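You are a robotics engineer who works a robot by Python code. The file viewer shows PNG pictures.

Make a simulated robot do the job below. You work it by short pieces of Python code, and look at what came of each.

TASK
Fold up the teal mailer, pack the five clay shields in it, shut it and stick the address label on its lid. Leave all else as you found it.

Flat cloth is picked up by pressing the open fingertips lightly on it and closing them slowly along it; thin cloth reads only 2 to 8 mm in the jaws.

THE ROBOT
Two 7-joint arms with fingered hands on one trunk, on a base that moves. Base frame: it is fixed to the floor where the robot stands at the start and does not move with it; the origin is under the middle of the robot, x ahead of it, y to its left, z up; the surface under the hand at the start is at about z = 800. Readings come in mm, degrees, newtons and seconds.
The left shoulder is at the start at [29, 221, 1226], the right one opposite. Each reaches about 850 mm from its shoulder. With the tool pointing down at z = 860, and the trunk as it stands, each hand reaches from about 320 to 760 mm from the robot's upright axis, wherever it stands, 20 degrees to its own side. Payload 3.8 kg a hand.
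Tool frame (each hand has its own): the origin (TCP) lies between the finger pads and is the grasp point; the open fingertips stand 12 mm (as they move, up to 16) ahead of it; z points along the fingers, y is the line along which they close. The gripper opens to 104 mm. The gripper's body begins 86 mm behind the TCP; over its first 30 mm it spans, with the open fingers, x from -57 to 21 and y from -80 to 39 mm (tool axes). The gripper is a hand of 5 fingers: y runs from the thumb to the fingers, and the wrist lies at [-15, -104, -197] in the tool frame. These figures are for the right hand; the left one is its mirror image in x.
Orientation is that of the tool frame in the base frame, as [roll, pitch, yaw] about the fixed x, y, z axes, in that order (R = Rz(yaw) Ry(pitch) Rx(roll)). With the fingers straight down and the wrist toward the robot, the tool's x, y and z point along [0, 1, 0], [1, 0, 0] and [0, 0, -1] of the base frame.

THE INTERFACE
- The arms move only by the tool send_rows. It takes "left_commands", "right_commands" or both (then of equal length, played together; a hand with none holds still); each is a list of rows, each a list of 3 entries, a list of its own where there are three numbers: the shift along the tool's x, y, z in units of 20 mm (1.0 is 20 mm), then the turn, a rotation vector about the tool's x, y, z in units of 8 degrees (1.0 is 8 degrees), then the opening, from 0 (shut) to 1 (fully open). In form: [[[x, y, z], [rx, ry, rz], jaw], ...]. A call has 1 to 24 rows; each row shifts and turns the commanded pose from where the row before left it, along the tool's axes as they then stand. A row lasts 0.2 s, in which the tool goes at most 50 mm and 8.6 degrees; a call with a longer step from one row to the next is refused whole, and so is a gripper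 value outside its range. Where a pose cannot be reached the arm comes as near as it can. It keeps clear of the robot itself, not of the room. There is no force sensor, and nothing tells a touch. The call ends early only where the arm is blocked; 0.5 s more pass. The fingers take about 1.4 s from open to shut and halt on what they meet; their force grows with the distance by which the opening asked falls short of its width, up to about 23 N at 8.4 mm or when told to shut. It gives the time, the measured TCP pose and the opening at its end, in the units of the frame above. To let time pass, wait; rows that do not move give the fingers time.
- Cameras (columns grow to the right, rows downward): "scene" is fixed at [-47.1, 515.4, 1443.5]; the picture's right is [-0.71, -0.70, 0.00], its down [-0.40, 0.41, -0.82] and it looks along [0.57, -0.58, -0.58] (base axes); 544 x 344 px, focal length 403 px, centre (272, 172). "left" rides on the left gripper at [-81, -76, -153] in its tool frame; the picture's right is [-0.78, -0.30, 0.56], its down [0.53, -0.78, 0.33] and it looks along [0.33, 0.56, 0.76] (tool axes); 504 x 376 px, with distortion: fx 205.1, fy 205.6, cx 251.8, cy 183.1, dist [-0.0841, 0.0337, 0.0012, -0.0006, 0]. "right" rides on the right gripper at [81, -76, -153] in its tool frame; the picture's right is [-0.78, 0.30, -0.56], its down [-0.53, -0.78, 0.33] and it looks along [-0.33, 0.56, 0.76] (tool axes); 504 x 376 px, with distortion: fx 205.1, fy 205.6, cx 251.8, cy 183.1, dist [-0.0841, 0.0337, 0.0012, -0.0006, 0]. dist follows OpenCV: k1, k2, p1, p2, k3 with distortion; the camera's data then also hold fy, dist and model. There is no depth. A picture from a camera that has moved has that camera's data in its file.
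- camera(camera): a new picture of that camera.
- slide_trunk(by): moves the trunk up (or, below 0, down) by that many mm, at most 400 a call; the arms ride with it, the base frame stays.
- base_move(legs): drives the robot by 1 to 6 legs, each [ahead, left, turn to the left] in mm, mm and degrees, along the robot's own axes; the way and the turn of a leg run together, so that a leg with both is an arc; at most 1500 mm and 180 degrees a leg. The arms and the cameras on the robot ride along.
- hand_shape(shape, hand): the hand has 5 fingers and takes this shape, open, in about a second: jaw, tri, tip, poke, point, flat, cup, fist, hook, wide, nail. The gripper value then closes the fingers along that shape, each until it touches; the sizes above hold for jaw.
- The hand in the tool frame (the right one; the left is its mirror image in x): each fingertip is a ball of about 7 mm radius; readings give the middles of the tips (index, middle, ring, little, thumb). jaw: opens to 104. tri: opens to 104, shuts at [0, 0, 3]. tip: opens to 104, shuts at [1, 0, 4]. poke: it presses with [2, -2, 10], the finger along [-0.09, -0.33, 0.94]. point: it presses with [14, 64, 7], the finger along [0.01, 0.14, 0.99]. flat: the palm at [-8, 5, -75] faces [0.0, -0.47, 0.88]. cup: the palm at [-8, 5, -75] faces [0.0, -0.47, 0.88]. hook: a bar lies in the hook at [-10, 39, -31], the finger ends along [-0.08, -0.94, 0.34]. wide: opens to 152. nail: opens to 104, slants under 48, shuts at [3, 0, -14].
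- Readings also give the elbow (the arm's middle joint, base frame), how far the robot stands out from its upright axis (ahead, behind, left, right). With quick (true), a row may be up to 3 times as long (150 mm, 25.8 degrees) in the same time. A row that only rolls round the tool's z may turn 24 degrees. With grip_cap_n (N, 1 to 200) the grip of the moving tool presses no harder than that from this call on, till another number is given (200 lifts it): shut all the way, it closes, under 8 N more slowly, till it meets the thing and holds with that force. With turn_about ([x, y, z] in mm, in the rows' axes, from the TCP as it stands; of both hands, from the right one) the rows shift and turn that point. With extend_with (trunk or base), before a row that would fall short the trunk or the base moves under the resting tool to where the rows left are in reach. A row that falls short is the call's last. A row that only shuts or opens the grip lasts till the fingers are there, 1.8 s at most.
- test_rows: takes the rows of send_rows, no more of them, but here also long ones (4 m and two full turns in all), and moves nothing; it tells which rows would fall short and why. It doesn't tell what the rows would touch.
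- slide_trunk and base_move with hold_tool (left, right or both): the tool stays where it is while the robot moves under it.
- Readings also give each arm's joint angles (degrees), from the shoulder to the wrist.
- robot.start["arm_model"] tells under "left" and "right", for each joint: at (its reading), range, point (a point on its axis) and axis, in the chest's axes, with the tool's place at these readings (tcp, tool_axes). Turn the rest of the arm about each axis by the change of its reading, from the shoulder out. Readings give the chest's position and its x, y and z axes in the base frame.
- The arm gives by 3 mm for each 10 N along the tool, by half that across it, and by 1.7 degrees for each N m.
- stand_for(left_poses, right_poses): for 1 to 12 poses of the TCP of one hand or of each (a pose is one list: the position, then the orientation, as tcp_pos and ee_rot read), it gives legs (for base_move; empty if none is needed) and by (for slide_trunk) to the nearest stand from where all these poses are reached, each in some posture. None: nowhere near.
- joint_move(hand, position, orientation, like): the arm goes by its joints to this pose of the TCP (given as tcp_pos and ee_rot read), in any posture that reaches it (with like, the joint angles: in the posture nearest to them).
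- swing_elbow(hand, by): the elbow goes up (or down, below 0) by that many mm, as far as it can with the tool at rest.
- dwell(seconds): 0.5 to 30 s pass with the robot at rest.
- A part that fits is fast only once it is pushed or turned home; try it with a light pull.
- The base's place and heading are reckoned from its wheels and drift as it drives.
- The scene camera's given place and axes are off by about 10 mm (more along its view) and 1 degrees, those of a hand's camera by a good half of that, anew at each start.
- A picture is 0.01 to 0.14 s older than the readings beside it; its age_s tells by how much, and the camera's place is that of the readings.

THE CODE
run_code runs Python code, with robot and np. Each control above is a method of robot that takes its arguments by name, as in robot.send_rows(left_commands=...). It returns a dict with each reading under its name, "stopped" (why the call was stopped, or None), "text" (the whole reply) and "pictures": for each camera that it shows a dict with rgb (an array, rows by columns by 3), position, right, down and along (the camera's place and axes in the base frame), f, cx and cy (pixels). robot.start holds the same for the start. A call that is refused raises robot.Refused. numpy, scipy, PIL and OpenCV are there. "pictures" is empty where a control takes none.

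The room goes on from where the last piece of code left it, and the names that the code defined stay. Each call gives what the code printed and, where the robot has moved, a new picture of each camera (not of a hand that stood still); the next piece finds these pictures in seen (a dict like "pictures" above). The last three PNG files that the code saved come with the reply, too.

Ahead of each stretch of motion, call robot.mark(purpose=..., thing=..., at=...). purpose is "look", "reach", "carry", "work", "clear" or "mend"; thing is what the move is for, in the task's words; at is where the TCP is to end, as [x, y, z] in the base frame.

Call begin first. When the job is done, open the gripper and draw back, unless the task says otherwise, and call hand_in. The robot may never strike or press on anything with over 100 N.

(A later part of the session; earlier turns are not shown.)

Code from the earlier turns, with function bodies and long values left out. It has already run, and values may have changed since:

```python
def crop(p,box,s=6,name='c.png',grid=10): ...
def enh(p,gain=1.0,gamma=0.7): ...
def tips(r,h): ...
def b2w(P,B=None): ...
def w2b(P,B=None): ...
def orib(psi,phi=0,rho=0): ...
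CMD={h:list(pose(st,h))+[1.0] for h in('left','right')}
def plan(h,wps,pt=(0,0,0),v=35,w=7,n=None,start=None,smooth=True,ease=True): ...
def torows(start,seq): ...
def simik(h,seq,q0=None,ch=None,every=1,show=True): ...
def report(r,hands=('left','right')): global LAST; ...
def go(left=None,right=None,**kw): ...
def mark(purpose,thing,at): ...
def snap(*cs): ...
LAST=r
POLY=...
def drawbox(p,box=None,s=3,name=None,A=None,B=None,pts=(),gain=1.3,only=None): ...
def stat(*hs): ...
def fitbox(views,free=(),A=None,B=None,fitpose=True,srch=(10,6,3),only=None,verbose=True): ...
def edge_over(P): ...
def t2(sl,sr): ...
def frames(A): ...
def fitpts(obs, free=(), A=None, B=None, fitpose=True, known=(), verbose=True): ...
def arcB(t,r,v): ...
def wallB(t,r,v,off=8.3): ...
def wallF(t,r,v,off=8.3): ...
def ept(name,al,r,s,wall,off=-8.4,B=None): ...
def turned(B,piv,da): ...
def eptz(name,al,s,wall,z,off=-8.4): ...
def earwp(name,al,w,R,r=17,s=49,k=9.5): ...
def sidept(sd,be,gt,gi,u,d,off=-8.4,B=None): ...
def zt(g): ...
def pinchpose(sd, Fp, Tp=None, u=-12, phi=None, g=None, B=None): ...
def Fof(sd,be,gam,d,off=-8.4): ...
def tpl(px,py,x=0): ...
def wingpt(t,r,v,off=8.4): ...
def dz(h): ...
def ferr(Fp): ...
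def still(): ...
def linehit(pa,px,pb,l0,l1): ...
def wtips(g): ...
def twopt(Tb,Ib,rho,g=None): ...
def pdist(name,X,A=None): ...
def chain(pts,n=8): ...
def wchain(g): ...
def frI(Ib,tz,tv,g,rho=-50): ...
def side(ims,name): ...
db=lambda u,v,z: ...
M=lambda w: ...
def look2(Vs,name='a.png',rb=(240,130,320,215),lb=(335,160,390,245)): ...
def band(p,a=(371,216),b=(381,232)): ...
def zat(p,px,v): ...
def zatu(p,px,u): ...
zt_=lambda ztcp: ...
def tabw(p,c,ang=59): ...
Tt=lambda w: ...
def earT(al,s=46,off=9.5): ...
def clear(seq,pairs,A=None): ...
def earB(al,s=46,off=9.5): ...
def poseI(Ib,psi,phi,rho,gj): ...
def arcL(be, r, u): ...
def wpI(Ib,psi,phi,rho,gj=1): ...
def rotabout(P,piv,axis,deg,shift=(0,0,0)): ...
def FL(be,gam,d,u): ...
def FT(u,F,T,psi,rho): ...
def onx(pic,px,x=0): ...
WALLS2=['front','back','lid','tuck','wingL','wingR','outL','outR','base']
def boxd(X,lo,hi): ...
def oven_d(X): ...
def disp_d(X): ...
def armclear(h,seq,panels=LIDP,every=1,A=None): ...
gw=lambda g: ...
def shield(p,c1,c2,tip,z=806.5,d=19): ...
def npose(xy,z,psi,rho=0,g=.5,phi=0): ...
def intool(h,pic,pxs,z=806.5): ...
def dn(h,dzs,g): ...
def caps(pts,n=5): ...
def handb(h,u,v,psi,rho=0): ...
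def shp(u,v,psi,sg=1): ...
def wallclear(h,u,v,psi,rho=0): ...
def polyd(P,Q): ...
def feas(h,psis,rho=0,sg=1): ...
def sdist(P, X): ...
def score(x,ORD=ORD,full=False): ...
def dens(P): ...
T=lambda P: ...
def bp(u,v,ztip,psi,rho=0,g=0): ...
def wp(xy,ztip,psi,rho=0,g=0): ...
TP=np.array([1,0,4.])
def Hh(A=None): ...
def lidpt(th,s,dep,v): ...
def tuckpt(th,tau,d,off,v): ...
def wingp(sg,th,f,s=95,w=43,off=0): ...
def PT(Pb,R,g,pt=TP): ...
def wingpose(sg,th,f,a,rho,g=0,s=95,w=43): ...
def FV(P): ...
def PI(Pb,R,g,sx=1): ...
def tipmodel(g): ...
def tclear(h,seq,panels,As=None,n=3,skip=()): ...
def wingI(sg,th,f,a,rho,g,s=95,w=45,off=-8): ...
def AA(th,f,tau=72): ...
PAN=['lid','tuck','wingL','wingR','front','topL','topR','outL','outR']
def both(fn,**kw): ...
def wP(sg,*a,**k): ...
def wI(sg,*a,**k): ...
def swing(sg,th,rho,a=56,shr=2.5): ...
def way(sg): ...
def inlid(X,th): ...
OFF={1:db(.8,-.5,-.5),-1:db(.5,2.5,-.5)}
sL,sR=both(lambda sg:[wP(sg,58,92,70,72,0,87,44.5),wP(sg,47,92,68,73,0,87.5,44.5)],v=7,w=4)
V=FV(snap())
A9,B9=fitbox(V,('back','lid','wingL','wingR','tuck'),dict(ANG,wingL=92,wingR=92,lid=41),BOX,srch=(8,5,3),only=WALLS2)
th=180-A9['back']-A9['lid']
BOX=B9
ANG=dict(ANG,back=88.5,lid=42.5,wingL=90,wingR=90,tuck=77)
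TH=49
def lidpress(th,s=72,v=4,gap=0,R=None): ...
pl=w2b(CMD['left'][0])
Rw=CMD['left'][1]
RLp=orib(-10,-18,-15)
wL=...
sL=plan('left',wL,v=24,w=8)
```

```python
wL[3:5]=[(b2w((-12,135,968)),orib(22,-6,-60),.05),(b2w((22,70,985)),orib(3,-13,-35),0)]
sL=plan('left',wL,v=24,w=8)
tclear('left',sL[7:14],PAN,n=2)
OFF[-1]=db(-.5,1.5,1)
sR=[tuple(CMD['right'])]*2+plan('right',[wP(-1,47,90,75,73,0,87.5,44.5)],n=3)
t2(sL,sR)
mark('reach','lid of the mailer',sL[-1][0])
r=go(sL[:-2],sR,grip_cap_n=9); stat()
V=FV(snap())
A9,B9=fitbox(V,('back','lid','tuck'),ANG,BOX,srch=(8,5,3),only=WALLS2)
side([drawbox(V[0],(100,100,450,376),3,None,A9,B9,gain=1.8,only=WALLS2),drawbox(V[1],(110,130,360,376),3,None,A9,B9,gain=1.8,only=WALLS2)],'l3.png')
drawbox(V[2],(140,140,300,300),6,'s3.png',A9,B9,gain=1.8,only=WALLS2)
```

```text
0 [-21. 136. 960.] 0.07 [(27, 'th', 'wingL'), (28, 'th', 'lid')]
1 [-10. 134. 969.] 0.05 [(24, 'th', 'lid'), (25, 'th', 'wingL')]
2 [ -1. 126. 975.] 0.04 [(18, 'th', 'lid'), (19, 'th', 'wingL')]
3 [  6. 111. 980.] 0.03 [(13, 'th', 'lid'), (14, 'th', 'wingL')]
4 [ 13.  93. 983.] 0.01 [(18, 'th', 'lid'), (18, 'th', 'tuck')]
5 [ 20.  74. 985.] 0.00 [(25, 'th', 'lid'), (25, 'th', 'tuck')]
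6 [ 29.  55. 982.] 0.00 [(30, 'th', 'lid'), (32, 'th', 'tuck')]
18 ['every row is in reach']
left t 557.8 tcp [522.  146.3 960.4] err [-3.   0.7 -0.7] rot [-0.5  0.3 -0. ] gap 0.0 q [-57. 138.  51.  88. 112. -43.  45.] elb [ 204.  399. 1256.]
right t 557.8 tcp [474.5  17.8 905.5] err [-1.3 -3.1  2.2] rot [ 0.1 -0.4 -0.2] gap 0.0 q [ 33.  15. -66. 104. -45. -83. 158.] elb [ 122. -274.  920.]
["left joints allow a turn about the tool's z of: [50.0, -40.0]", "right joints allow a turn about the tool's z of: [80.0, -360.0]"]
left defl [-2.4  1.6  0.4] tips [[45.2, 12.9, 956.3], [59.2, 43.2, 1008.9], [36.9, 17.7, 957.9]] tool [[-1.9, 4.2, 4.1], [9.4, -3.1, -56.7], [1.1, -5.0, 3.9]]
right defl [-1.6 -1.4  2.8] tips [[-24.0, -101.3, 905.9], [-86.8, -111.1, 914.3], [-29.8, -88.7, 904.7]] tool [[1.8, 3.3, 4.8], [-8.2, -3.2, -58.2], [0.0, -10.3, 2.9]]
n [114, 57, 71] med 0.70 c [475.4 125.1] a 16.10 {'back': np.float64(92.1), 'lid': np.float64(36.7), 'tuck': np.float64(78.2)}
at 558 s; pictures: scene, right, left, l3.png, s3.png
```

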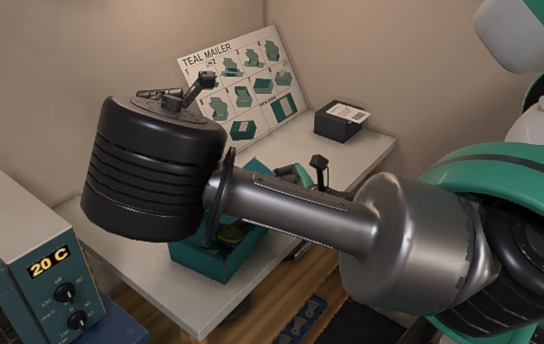

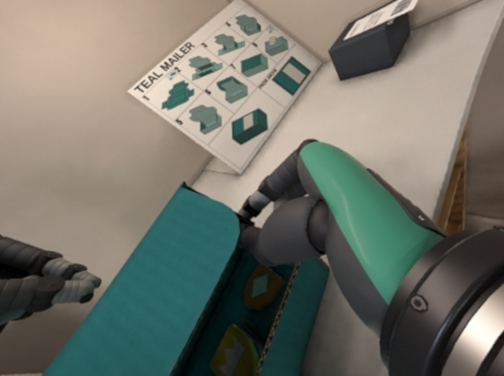

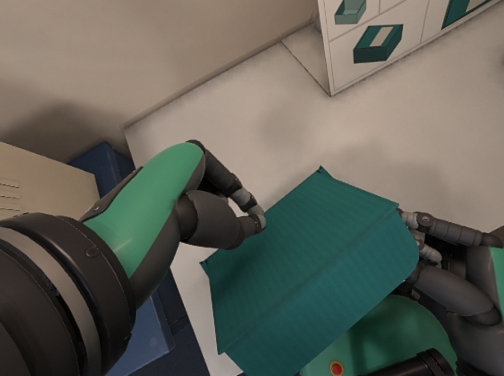

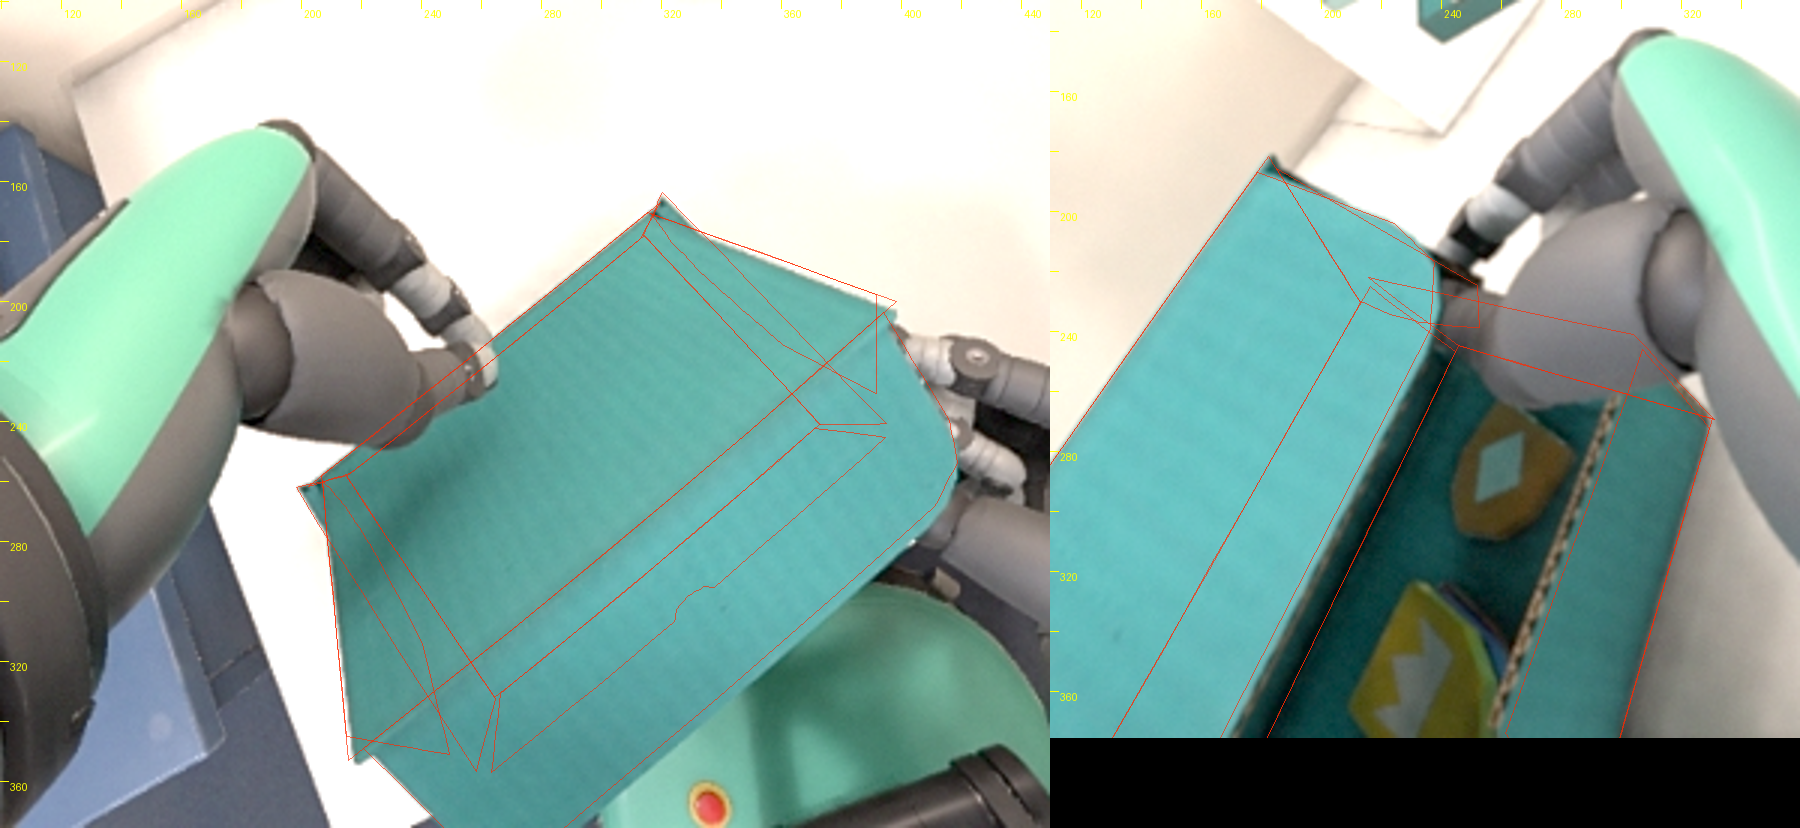

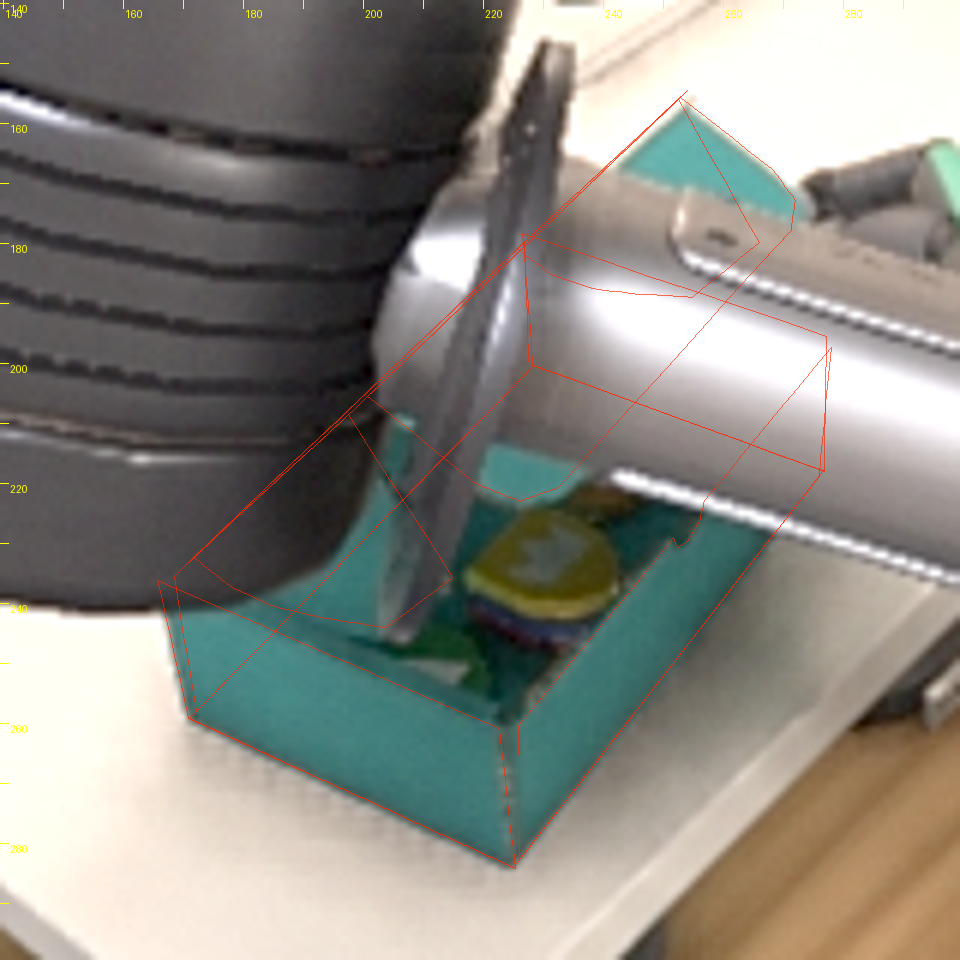

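```python
import inspect
V=FV(snap())
print(stat())
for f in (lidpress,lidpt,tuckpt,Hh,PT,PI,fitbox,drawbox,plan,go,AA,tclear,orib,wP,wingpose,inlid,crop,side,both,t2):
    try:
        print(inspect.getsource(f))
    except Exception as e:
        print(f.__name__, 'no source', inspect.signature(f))
print(BOX,ANG)
print(B9,A9)
```

```text
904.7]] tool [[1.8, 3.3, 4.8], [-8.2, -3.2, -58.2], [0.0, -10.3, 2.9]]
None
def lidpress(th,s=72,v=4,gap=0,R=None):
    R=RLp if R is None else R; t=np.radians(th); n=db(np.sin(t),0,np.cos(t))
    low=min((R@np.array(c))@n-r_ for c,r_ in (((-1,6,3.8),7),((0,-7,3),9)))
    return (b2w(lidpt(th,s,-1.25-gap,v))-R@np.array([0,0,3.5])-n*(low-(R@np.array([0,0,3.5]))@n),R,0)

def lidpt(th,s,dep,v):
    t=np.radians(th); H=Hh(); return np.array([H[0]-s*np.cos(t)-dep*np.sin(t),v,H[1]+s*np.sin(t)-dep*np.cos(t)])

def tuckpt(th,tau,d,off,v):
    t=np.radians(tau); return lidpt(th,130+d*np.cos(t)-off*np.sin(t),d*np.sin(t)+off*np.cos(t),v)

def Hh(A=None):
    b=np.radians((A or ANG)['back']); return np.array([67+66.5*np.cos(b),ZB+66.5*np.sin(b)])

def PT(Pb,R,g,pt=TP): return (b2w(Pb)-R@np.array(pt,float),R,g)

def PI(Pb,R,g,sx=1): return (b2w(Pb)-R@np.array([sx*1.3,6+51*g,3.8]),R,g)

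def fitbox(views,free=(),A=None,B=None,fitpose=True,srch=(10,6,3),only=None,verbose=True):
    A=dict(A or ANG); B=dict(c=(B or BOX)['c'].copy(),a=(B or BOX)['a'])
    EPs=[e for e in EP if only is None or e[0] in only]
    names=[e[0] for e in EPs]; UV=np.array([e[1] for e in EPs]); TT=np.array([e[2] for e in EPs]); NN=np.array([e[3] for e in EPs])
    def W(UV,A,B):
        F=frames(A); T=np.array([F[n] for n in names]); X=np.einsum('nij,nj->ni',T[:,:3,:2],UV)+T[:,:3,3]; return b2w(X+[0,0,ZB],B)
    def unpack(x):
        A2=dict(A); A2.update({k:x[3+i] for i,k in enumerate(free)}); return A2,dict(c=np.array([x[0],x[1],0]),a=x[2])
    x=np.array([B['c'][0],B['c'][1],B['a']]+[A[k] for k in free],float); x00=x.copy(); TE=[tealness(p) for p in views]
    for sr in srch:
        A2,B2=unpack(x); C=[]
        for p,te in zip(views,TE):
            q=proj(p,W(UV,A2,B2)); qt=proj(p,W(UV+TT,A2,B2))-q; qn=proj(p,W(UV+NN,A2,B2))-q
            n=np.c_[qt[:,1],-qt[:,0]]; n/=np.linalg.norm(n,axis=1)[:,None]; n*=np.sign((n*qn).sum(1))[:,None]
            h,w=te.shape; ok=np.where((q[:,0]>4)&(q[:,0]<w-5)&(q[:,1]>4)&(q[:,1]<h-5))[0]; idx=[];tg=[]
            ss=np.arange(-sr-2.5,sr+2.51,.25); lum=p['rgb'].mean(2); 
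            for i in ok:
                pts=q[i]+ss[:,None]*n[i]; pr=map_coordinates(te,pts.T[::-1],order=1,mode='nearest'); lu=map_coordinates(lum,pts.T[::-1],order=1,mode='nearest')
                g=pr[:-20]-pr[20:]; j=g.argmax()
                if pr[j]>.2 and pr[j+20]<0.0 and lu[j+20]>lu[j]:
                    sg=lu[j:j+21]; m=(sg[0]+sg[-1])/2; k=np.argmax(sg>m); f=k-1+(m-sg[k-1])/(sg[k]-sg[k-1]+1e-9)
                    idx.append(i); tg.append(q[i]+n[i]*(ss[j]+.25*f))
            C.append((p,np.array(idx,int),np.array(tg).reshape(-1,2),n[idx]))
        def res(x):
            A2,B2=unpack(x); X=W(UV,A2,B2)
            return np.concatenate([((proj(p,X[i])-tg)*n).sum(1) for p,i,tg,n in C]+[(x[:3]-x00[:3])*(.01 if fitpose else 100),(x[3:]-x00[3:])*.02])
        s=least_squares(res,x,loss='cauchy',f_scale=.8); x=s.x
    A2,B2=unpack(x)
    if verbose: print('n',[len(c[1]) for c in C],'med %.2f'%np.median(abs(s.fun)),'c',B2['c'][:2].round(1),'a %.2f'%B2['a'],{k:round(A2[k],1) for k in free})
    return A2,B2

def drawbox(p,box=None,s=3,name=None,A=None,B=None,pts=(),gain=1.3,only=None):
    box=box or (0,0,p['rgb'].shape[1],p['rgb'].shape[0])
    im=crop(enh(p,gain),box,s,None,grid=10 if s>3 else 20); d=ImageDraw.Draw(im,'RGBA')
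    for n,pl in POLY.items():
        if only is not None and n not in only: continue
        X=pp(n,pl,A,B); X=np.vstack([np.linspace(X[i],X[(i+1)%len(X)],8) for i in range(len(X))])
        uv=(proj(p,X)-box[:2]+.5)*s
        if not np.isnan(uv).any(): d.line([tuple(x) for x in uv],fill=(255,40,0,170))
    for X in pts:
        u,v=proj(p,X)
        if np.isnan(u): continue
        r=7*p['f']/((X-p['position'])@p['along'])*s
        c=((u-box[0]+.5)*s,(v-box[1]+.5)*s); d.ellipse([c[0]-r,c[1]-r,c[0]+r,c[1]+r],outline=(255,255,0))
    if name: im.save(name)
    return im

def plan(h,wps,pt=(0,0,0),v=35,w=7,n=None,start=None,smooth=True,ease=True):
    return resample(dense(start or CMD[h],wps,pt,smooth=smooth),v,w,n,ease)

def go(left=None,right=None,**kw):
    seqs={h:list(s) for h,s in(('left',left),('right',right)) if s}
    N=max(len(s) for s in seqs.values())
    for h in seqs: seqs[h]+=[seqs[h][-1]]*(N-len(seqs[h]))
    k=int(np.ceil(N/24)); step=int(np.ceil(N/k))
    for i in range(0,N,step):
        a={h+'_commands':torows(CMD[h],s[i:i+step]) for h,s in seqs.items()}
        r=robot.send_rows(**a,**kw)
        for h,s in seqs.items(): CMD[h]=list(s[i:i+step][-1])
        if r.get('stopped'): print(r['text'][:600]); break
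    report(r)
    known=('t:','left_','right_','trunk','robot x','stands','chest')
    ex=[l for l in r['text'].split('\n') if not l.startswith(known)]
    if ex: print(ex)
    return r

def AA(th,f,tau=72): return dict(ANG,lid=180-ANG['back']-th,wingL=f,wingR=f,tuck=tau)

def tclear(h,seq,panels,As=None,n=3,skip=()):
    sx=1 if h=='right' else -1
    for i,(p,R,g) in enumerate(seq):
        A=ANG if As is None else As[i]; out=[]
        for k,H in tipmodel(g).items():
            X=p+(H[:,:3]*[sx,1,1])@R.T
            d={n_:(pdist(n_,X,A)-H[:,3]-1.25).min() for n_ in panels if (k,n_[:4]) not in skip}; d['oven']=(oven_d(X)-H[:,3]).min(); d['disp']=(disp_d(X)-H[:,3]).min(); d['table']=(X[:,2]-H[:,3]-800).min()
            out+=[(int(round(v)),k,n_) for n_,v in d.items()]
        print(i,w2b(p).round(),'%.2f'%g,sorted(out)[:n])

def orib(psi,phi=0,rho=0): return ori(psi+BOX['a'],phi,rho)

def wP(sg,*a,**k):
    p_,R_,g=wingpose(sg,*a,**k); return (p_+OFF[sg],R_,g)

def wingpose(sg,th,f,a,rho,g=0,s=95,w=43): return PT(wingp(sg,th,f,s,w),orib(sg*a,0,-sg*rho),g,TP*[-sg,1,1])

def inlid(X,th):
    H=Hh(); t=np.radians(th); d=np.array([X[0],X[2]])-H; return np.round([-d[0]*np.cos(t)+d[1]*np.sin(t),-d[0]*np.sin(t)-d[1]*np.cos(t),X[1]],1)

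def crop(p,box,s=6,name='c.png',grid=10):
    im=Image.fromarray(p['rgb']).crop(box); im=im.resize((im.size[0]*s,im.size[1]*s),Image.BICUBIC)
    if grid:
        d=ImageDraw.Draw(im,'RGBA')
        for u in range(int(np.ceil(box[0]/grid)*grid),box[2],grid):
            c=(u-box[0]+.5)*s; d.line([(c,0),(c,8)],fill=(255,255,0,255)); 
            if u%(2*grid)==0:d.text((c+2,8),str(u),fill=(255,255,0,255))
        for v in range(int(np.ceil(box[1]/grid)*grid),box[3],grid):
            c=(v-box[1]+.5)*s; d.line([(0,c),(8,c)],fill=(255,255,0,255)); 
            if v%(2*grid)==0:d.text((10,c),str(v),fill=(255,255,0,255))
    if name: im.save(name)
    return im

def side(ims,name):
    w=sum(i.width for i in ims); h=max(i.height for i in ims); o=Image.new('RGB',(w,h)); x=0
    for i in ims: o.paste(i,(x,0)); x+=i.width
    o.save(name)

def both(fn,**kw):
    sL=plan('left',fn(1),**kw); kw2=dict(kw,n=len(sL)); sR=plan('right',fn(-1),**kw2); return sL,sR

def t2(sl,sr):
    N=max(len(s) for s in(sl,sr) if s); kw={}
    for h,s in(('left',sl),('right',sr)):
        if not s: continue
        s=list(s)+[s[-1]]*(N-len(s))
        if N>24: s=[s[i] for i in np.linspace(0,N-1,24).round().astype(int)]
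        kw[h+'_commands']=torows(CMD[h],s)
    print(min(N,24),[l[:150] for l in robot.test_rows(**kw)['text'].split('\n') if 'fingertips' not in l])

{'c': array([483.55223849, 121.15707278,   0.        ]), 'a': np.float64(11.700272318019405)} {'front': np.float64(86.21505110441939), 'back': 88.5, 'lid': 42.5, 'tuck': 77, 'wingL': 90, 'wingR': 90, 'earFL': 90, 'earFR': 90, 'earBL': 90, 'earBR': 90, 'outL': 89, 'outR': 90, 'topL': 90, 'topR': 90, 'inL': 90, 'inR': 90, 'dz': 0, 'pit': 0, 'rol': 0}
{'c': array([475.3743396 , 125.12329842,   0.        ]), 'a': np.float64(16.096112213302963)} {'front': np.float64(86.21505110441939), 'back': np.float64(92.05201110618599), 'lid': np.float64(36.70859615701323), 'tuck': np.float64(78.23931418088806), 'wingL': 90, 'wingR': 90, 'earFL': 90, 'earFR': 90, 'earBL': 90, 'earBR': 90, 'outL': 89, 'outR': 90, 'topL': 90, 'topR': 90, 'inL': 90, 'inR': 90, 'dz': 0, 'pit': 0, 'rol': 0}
at 558 s; pictures: none, as the robot has not moved
```

```python
V=FV(snap())
A10,B10=fitbox(V,('back','lid','tuck'),A9,B9,srch=(4,3,2),only=WALLS2)
drawbox(V[0],None,2,'a.png',A10,B10,only=WALLS2)
drawbox(V[1],None,2,'b.png',A10,B10,only=WALLS2)
drawbox(V[2],(120,60,420,300),4,'c.png',A10,B10,only=WALLS2)
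print(WALLS2)
print(LAST['text'])
```

```text
n [109, 57, 71] med 0.62 c [475.3 125.1] a 16.17 {'back': np.float64(92.0), 'lid': np.float64(36.7), 'tuck': np.float64(78.0)}
['front', 'back', 'lid', 'tuck', 'wingL', 'wingR', 'outL', 'outR', 'base']
t: 557.8
left_tcp_pos: [522.0, 146.3, 960.4]
left_ee_rot: [-163.3, 20.4, 95.1]
left_finger_gap: 0.0
left_shape: tip
left_fingertips: [[-1.9, 4.2, 4.1], [9.4, -3.1, -56.7], [26.1, -7.3, -63.7], [36.5, -6.5, -69.0], [1.1, -5.0, 3.9]]
left_joint angles: [-57.3, 138.2, 51.1, 88.4, 111.9, -42.6, 45.0]
left_elbow: [204.1, 399.1, 1256.3]
right_tcp_pos: [474.5, 17.8, 905.5]
right_ee_rot: [179.7, -73.4, 26.8]
right_finger_gap: 0.0
right_shape: tip
right_fingertips: [[1.8, 3.3, 4.8], [-8.2, -3.2, -58.2], [-24.2, -3.8, -66.0], [-37.6, -5.2, -70.9], [0.0, -10.3, 2.9]]
right_joint angles: [32.6, 15.2, -66.0, 103.6, -44.8, -82.7, 157.9]
right_elbow: [121.6, -273.9, 920.2]
left joints allow a turn about the tool's z of: [50.0, -40.0]
right joints allow a turn about the tool's z of: [80.0, -360.0]
trunk travel left (down, up): [-248.0, 208.0]
robot x, y, heading: [-57.4, -0.3, -0.6]
stands out: [644.0, 357.0, 479.0, 335.0]
chest position: [-55.2, 0.8, 1177.8]
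chest axes: [[0.9935, -0.0047, -0.114], [0.0046, 1.0, -0.0006], [0.1141, 0.0, 0.9935]]
at 558 s; pictures: a.png, b.png, c.png
```

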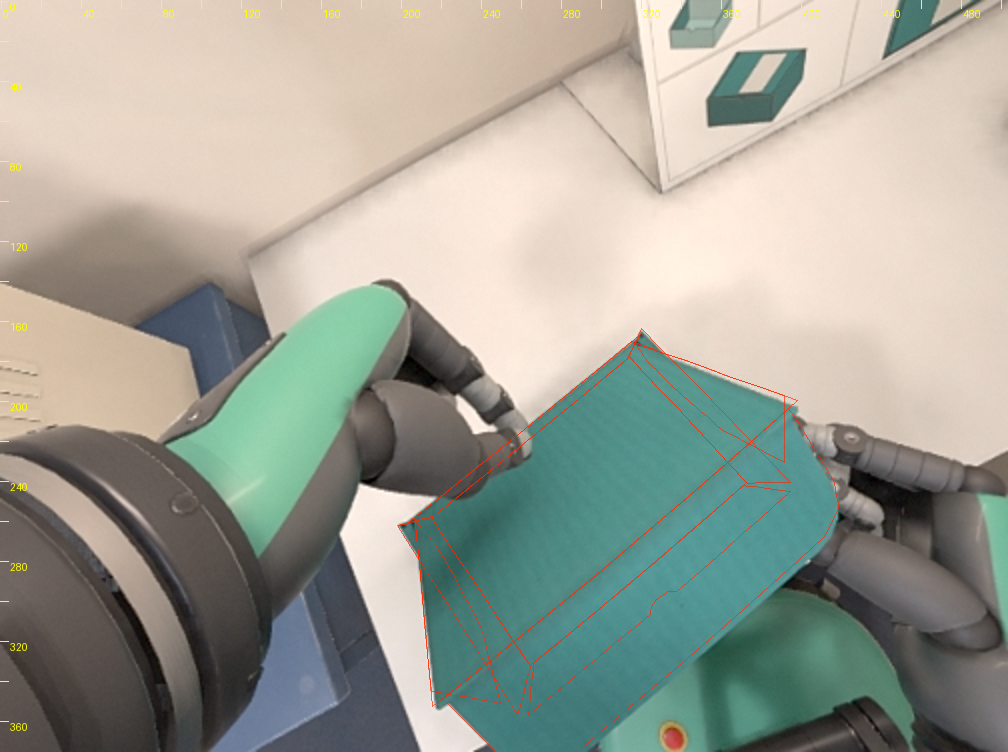

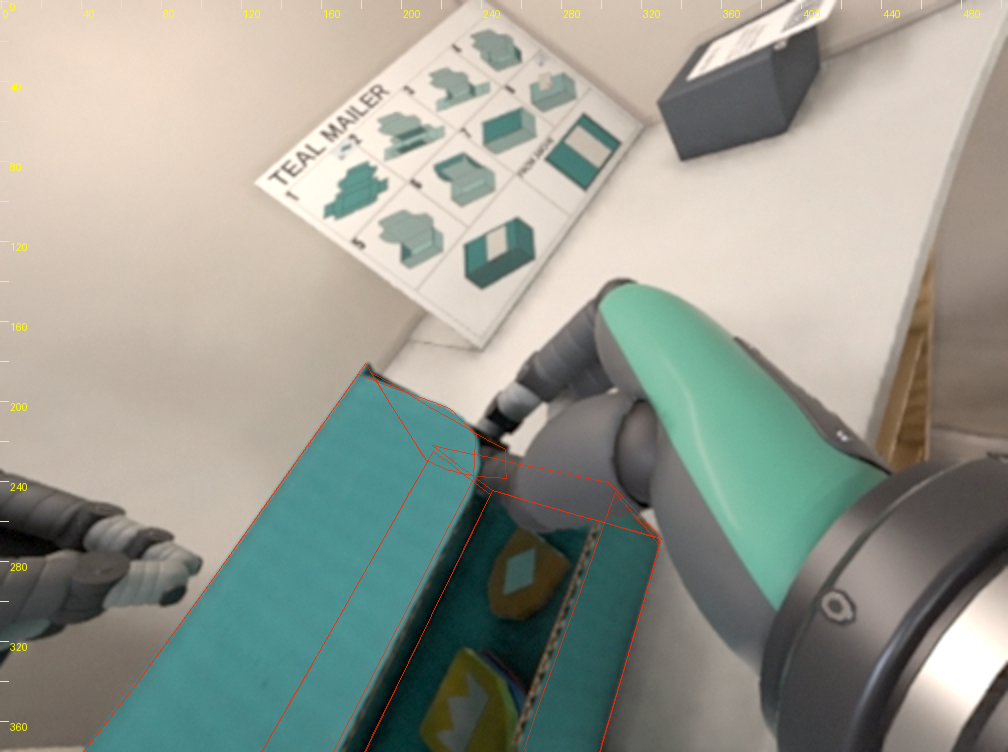

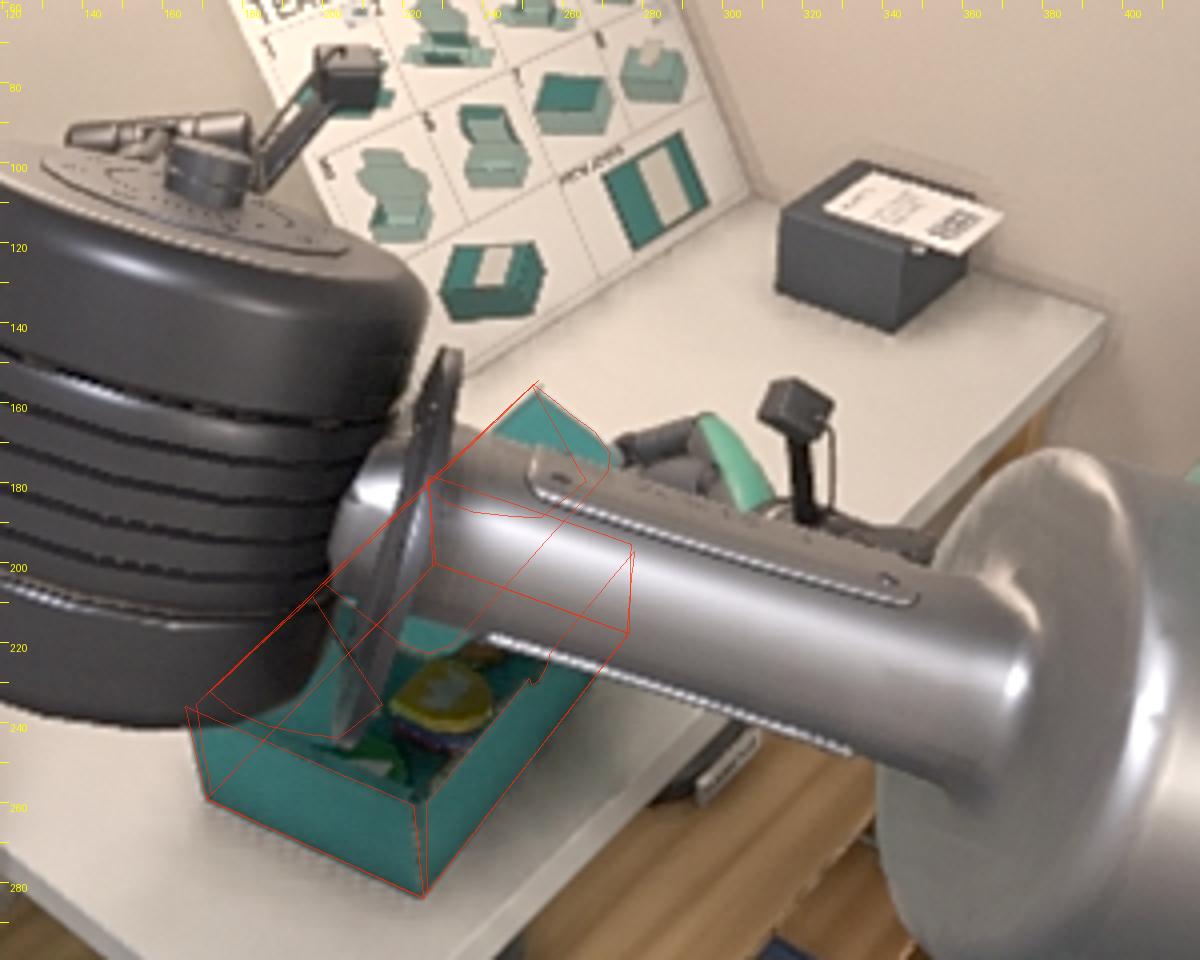

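```python
BOX=dict(c=B10['c'].copy(),a=B10['a']); ANG=dict(A10)
TH=180-ANG['back']-ANG['lid']; print(TH,Hh())
print(PAN,TP)
print('L',w2b(CMD['left'][0]).round(1),inlid(w2b(CMD['left'][0]),TH),'R',w2b(CMD['right'][0]).round(1),inlid(w2b(CMD['right'][0]),TH))
print([inlid(w2b(t),TH) for t in tips(LAST,'right')])
for h in('left','right'):
    p,R,g=CMD[h]; print(h,p.round(1),R.round(2),'wrist',(p+R@np.array([15 if h=='left' else -15,-104,-197])).round())
for th in (51,40,28,22,10,0):
    print(th,lidpt(th,70,0,4).round(1),lidpt(th,130,0,0).round(1),[tuckpt(th,tau,60.5,0,0).round(1)[[0,2]] for tau in (78,103,108,112)])
```

```text
51.24623374282805 [ 64.65815718 868.45875241]
['lid', 'tuck', 'wingL', 'wingR', 'front', 'topL', 'topR', 'outL', 'outR'] [1. 0. 4.]
L [ 53.5   5.9 961.1] [ 79.3 -49.3   5.9] R [ -28.5 -100.1  903.3] [  85.5   50.9 -100.1]
[array([  85.3,   46.5, -105.1]), array([ 131.5,   90.7, -110.1]), array([ 128.8,  108.2, -111.7]), array([ 125.3,  122.1, -111.8]), array([ 87.3,  51. , -92.2])]
left [525.  145.6 961.1] [[-0.08  0.96 -0.25]
 [ 0.94 -0.01 -0.35]
 [-0.34 -0.26 -0.9 ]] wrist [ 473.  230. 1161.]
right [475.8  20.9 903.3] [[ 0.26  0.45  0.85]
 [ 0.13 -0.89  0.43]
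 [ 0.96  0.   -0.29]] wrist [257.  27. 947.]
51 [ 20.6   4.  922.9] [-17.2   0.  969.5] [array([-71.1, 942. ]), array([-54.4, 921.8]), array([-50.1, 918.7]), array([-46.5, 916.6])]
40 [ 11.    4.  913.5] [-34.9   0.  952. ] [array([-82.6, 914.8]), array([-62.4, 898.1]), array([-57.6, 895.9]), array([-53.6, 894.5])]
28 [  2.9   4.  901.3] [-50.1   0.  929.5] [array([-89. , 883.1]), array([-65.8, 871.1]), array([-60.6, 869.9]), array([-56.4, 869.3])]
22 [ -0.2   4.  894.7] [-55.9   0.  917.2] [array([-89.7, 867. ]), array([-65.3, 857.4]), array([-60.1, 856.8]), array([-55.9, 856.7])]
10 [ -4.3   4.  880.6] [-63.4   0.  891. ] [array([-86. , 834.9]), array([-60.2, 830.6]), array([-54.9, 831.1]), array([-50.8, 831.9])]
0 [ -5.3   4.  868.5] [-65.3   0.  868.5] [array([-77.9, 809.3]), array([-51.7, 809.5]), array([-46.6, 810.9]), array([-42.7, 812.4])]
at 558 s; pictures: none, as the robot has not moved
```

```python
print(robot.start['arm_model']['right'] if False else [ (j['range']) for j in robot.start['arm_model']['right']['joints']] if 'joints' in robot.start['arm_model']['right'] else robot.start['arm_model']['right'])
sL=plan('left',[lidpress(TH,70,0,1)]+[lidpress(t,70,0,0) for t in (45,35,25,10,0)],v=12)
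simik('left',sL,every=3); t2(sL,None)
for psi,rho in ((-46,58),(-60,58),(-70,58),(-60,70)):
    R_=orib(psi,0,rho)
    s=plan('right',[PT(tuckpt(45,78,37,-20,-3),R_,0),PT(tuckpt(35,108,37,-8.4,-3),R_,0),PT(tuckpt(22,108,37,-8.4,-3),R_,0)],v=25)
    print(psi,rho); simik('right',s,every=4); t2(None,s)
```

```text
{'at': [-11.95, 112.88, 6.05, 128.25, 67.15, -43.85, 60.45], 'range': [[-66.0, 170.0], [-23.0, 147.0], [-147.0, 147.0], [2.0, 144.0], [-164.0, 164.0], [-115.0, 115.0], [-172.0, 172.0]], 'point': [[39.7, -152.0, 0.3], [39.7, -221.0, 0.3], [46.8, -301.7, 33.6], [92.6, -488.8, 108.1], [189.3, -446.3, 81.1], [352.1, -311.9, 9.1], [388.0, -311.9, -32.5]], 'axis': [[0.0, -1.0, 0.0001], [-0.9784, 0.0, 0.2069], [0.0804, -0.9213, 0.3805], [0.0864, 0.3867, 0.9181], [0.7301, 0.6025, -0.3225], [0.6583, -0.4932, 0.5687], [0.6537, -0.0002, -0.7568]], 'slides': [False, False, False, False, False, False, False], 'tcp': [469.4, -296.9, -180.7], 'tool_axes': [[0.0002, 1.0, -0.0001], [0.9978, -0.0002, 0.0666], [0.0666, -0.0001, -0.9978]]}
0 [523. 144. 956.] q [-58. 139.  51.  88. 111. -42.  45.] e0.0 elb [ 208.  393. 1259.] wr [ 473.  226. 1158.]
3 [502. 133. 932.] q [-58. 142.  48.  91. 108. -43.  47.] e0.0 elb [ 214.  383. 1262.] wr [ 462.  204. 1141.]
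6 [480. 127. 908.] q [-57. 142.  45.  96. 103. -38.  53.] e0.0 elb [ 212.  386. 1262.] wr [ 440.  197. 1117.]
9 [471. 124. 882.] q [-59. 142.  43.  98. 100. -35.  57.] e0.0 elb [ 217.  383. 1255.] wr [ 431.  195. 1090.]
10 ['every row is in reach']
-46 58
0 [469.  27. 911.] q [ 33.  15. -66. 105. -44. -83. 156.] e0.0 elb [ 121. -273.  920.] wr [250.  28. 956.]
4 [418.  84. 955.] q [ 36.  18. -67. 119. -28. -81. 136.] e0.0 elb [ 135. -284.  930.] wr [ 215.   21. 1027.]
8 [416. 102. 916.] q [ 38.  22. -67. 117. -16. -69. 129.] e0.0 elb [ 138. -304.  939.] wr [ 238.    2. 1008.]
10 [410. 100. 882.] q [ 35.  23. -69. 114. -20. -65. 132.] e0.0 elb [ 126. -309.  933.] wr [232.   0. 974.]
11 ['every row is in reach']
-60 58
0 [469.  27. 911.] q [ 33.  15. -66. 105. -44. -83. 156.] e0.0 elb [ 121. -270.  920.] wr [250.  31. 957.]
4 [415.  88. 956.] q [ 35.  11. -68. 116. -33. -90. 137.] e0.0 elb [ 133. -249.  923.] wr [ 207.   52. 1032.]
8 [413. 102. 893.] q [ 33.  13. -70. 111. -29. -81. 137.] e0.0 elb [ 124. -262.  919.] wr [216.  48. 985.]
9 [409. 101. 882.] q [ 33.  14. -70. 110. -31. -80. 138.] e0.0 elb [ 119. -264.  917.] wr [213.  47. 974.]
10 ['every row is in reach']
-70 58
0 [470.  27. 911.] q [ 33.  15. -66. 105. -44. -84. 156.] e0.0 elb [ 121. -268.  919.] wr [251.  32. 956.]
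4 [417.  86. 955.] q [ 34.   6. -68. 112. -39. -95. 139.] e0.0 elb [ 130. -226.  920.] wr [ 206.   75. 1029.]
8 [412. 102. 893.] q [ 32.   6. -70. 106. -36. -90. 141.] e0.0 elb [ 120. -226.  914.] wr [209.  83. 985.]
9 [409. 101. 882.] q [ 32.   7. -71. 105. -37. -89. 142.] e0.0 elb [ 116. -229.  912.] wr [206.  82. 974.]
10 ['every row is in reach']
-60 70
0 [470.  27. 911.] q [ 33.  15. -66. 105. -44. -83. 157.] e0.0 elb [ 121. -271.  919.] wr [250.  30. 954.]
4 [416.  86. 955.] q [ 34.  13. -70. 115. -40. -84. 146.] e0.0 elb [ 124. -262.  920.] wr [ 202.   46. 1005.]
8 [412. 102. 892.] q [ 32.  17. -73. 109. -41. -73. 152.] e0.0 elb [ 113. -278.  917.] wr [205.  37. 946.]
9 [409. 101. 881.] q [ 31.  17. -74. 108. -42. -72. 154.] e0.0 elb [ 110. -280.  916.] wr [202.  36. 935.]
10 ['every row is in reach']
at 558 s; pictures: scene
```

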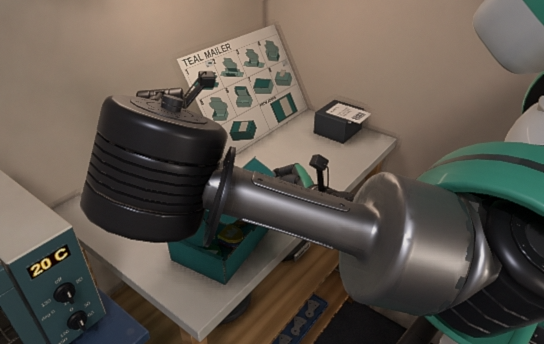

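```python
tgt=lidpress(TH,70,0,1.0)
mark('reach','lid of the mailer',tgt[0])
r=robot.swing_elbow(hand='left',by=-200); report(r); print(r['text'][:900])
```

```text
left t 558.6 tcp [522.1 146.3 960.6] err [-2.9  0.7 -0.5] rot [-0.2 -0.1  0. ] gap 0.0 q [-65. 134.  63.  89. 102. -48.  48.] elb [ 207.  409. 1230.]
right t 558.6 tcp [474.8  17.5 905.3] err [-1.  -3.4  2. ] rot [ 0.1 -0.3 -0.2] gap 0.0 q [ 32.  15. -66. 104. -45. -83. 158.] elb [ 121. -273.  918.]
t: 558.6
left_tcp_pos: [522.1, 146.3, 960.6]
left_ee_rot: [-163.8, 20.2, 95.0]
left_finger_gap: 0.0
left_shape: tip
left_fingertips: [[-1.9, 4.2, 4.1], [9.1, -1.1, -59.1], [24.7, -3.5, -66.0], [37.4, -6.6, -70.2], [1.1, -5.0, 3.9]]
left_joint angles: [-65.1, 134.3, 63.1, 88.9, 102.1, -48.5, 48.2]
left_elbow: [206.7, 408.6, 1230.5]
left hand out of reach, approached as far as the arm can: row 1
right_tcp_pos: [474.8, 17.5, 905.3]
right_ee_rot: [-180.0, -73.3, 26.5]
right_finger_gap: 0.0
right_shape: tip
right_fingertips: [[1.8, 3.3, 4.8], [-8.2, -3.2, -58.2], [-24.2, -3.8, -66.0], [-37.6, -5.2, -70.9], [0.0, -10.3, 2.9]]
right_joint angles: [32.5, 15.2, -65.9, 103.7, -44.9, -82.7, 157.8]
right_elbow: [120.9, -273.0, 917.8]
trunk travel left (down, up): [-248.0, 208.0]
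robot x, y, heading: [-57.4, -0.3, -0.6]
stands out: [643.0, 357.0, 489.0, 335.0]
chest position: [-54.7, 0.4, 1177.7]
che
at 559 s; pictures: scene
```

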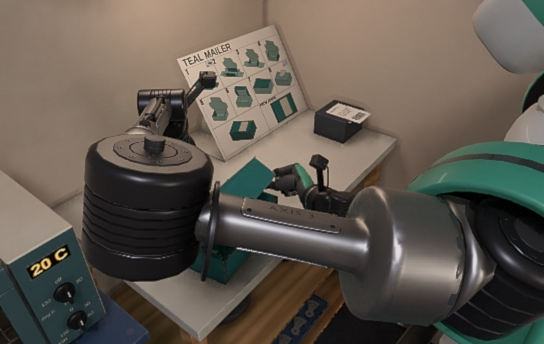

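```python
sL=plan('left',[lidpress(TH,70,0,1)]+[lidpress(t,70,0,0) for t in (45,35,25,10,0)],v=12); t2(sL,None)
sL=plan('left',[lidpress(TH,70,0,0)],v=14)
print(len(sL))
r=go(sL,None)
V=FV(snap())
A11,B11=fitbox(V[:2],('lid','tuck'),ANG,BOX,srch=(4,3,2),only=WALLS2)
drawbox(V[1],(0,120,380,376),3,'b.png',A11,B11,only=WALLS2,pts=tips(LAST,'left')[[0,4]])
```

```text
10 ['every row is in reach']
4
left t 560.1 tcp [504.5 133.1 934.8] err [-1.9 -1.6  0.1] rot [-0.   0.1  0.1] gap 0.0 q [-62. 139.  56.  90. 103. -47.  48.] elb [ 213.  394. 1241.]
right t 560.1 tcp [474.5  18.3 903.8] err [-1.3 -2.6  0.5] rot [ 0.1 -0.3 -0.2] gap 0.0 q [ 33.  16. -66. 104. -44. -83. 158.] elb [ 122. -276.  920.]
["left joints allow a turn about the tool's z of: [50.0, -30.0]"]
n [96, 46] med 0.31 c [475.  125.2] a 16.28 {'lid': np.float64(37.8), 'tuck': np.float64(74.5)}
at 560 s; pictures: scene, left, b.png
```

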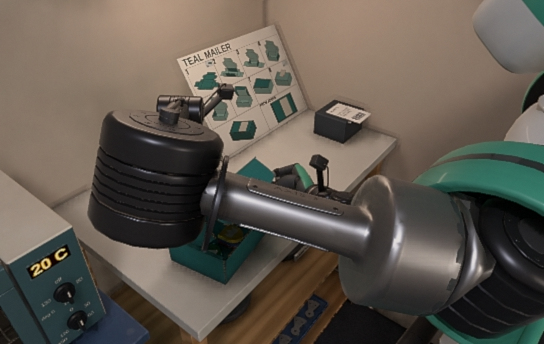

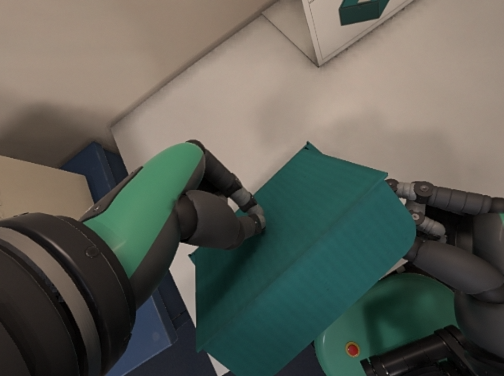

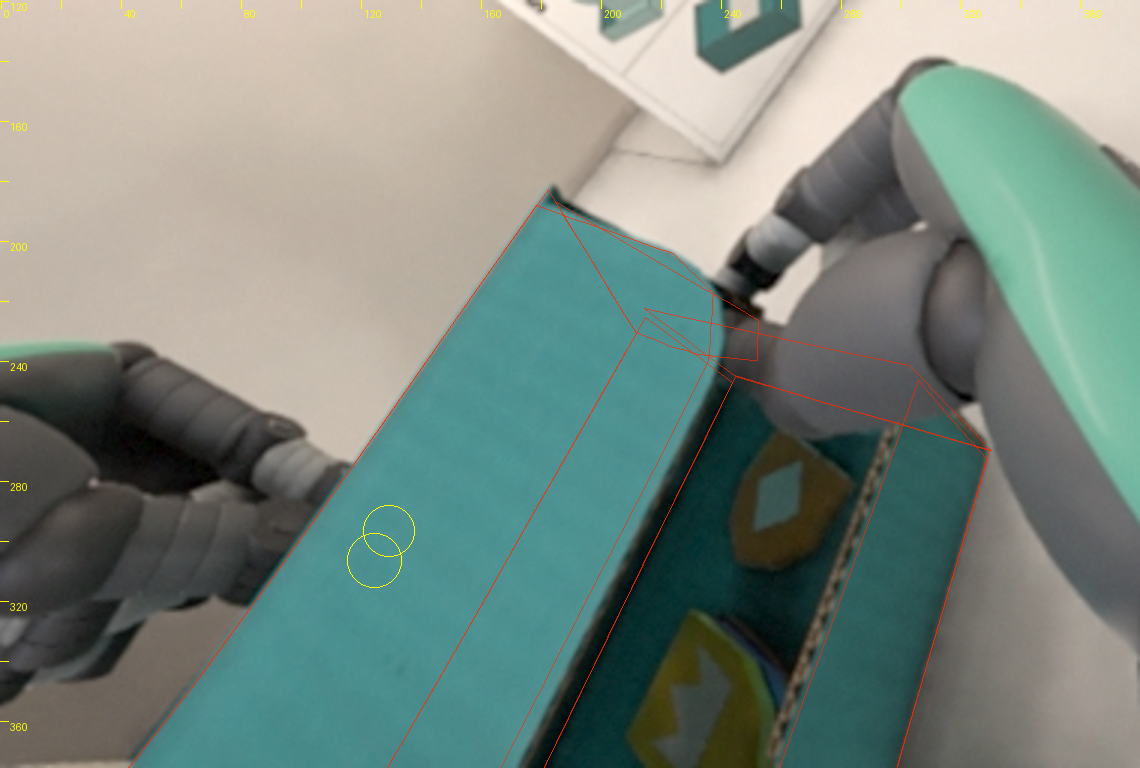

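```python
print(np.round(POLY['wingR'],1).tolist()); print(np.round(POLY['tuck'],1).tolist()); print(np.round(POLY['lid'],1).tolist()); print(np.round(POLY['front'],1).tolist())
RT=orib(-60,0,58)
p0,R0_,_=CMD['right']; b0=w2b(p0)
from scipy.spatial.transform import Rotation as Rot, Slerp
def slerp(Ra,Rb,t): return Slerp([0,1],Rot.from_matrix([Ra,Rb]))(t).as_matrix()
s1=plan('right',[(b2w(b0+[-22,-3,0]),R0_,.17),(b2w(b0+[-55,-3,-1]),R0_,.17),(b2w(np.array([-108,-70,905.])),slerp(R0_,RT,.4),.05),(b2w(np.array([-104,-20,930.])),RT,0)],v=24,start=[p0,R0_,.17])
tclear('right',s1,PAN,[AA(52,90,77)]*len(s1))
```

```text
[[137, -97], [141, -113], [153, -128], [170, -141], [191, -155], [237, -155], [257, -97]]
[[263.5, -92.0], [305.0, -92.0], [318.0, -87.0], [324.0, -74.0], [324.0, 74.0], [318.0, 87.0], [305.0, 92.0], [263.5, 92.0]]
[[133.5, -97.0], [263.5, -97.0], [263.5, 97.0], [133.5, 97.0]]
[[-67.0, -105.0], [-133.5, -105.0], [-133.5, -10.5], [-126.0, -7.4], [-123.0, 0.0], [-126.0, 7.4], [-133.5, 10.5], [-133.5, 105.0], [-67.0, 105.0]]
0 [ -40. -102.  903.] 0.17 [(3, 'th', 'wingR'), (10, 'idx', 'wingR'), (14, 'curl', 'front')]
1 [ -62. -104.  903.] 0.17 [(14, 'th', 'wingR'), (17, 'idx', 'wingR'), (26, 'th', 'front')]
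2 [ -84. -103.  902.] 0.17 [(27, 'idx', 'outR'), (27, 'th', 'front'), (28, 'idx', 'front')]
3 [-100.  -89.  903.] 0.11 [(33, 'idx', 'front'), (35, 'idx', 'outR'), (36, 'th', 'front')]
4 [-108.  -68.  905.] 0.05 [(39, 'idx', 'front'), (43, 'idx', 'tuck'), (43, 'th', 'front')]
5 [-109.  -48.  913.] 0.03 [(38, 'idx', 'tuck'), (43, 'th', 'tuck'), (45, 'idx', 'front')]
6 [-106.  -29.  924.] 0.01 [(29, 'idx', 'tuck'), (35, 'th', 'tuck'), (36, 'curl', 'tuck')]
7 [-104.  -20.  930.] 0.00 [(24, 'idx', 'tuck'), (30, 'curl', 'tuck'), (30, 'th', 'tuck')]
at 560 s; pictures: none, as the robot has not moved
```

```python
pre=PT(tuckpt(36,77,37,-19,-2),RT,0)
s1=plan('right',[(b2w(b0+[-22,-3,0]),R0_,.17),(b2w(b0+[-55,-3,0]),R0_,.17),(b2w(np.array([-110,-72,915.])),slerp(R0_,RT,.4),.05),(b2w(np.array([-104,-28,938.])),RT,0),pre],v=24,start=[p0,R0_,.17])
sR=[(p0,R0_,.17)]+s1; n=len(sR)
ths=np.r_[[TH]*4,np.linspace(TH,36,n-4)[1:],36]
sL=[lidpress(t,70,0,0) for t in ths]
tclear('right',sR,PAN,[AA(t,90,77) for t in ths],n=2)
t2(sL,sR)
mark('reach','tuck flap of the lid',pre[0])
r=go(sL,sR)
V=FV(snap())
A11,B11=fitbox(V[:2],('lid','tuck'),AA(36,90,77),BOX,srch=(8,5,3,2),only=WALLS2)
drawbox(V[0],None,2,'a.png',A11,B11,only=WALLS2)
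drawbox(V[1],None,2,'b.png',A11,B11,only=WALLS2)
```

```text
0 [ -29. -100.  903.] 0.17 [(4, 'th', 'wingR'), (6, 'curl', 'front')]
1 [ -40. -102.  903.] 0.17 [(3, 'th', 'wingR'), (10, 'idx', 'wingR')]
2 [ -63. -104.  903.] 0.17 [(13, 'th', 'wingR'), (17, 'idx', 'wingR')]
3 [ -85. -103.  903.] 0.16 [(28, 'idx', 'outR'), (28, 'th', 'front')]
4 [-102.  -88.  908.] 0.11 [(32, 'th', 'tuck'), (33, 'idx', 'tuck')]
5 [-110.  -70.  916.] 0.05 [(20, 'idx', 'tuck'), (26, 'th', 'tuck')]
6 [-109.  -51.  929.] 0.02 [(14, 'idx', 'tuck'), (20, 'th', 'tuck')]
7 [-105.  -31.  938.] 0.00 [(19, 'idx', 'tuck'), (23, 'th', 'tuck')]
8 [-93. -12. 937.] 0.00 [(15, 'idx', 'tuck'), (19, 'th', 'tuck')]
9 [-84.  -4. 936.] 0.00 [(9, 'idx', 'tuck'), (13, 'th', 'tuck')]
10 ['every row is in reach']
left t 563.6 tcp [489.  129.4 923.6] err [-1.7 -0.7  1.2] rot [-0.   0.1  0.1] gap 0.0 q [-61. 138.  53.  94. 101. -45.  52.] elb [ 208.  395. 1246.]
right t 563.6 tcp [394.6  95.5 937.2] err [-0.8 -2.3  1. ] rot [-0.1 -0.3  0. ] gap 0.0 q [ 35.  13. -69. 118. -28. -88. 133.] elb [ 134. -260.  922.]
["left joints allow a turn about the tool's z of: [50.0, -30.0]", "right joints allow a turn about the tool's z of: [60.0, -240.0]"]
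n [17, 24] med 0.38 c [464.  121.8] a 14.09 {'lid': np.float64(45.7), 'tuck': np.float64(76.6)}
at 564 s; pictures: scene, right, left, a.png, b.png
```

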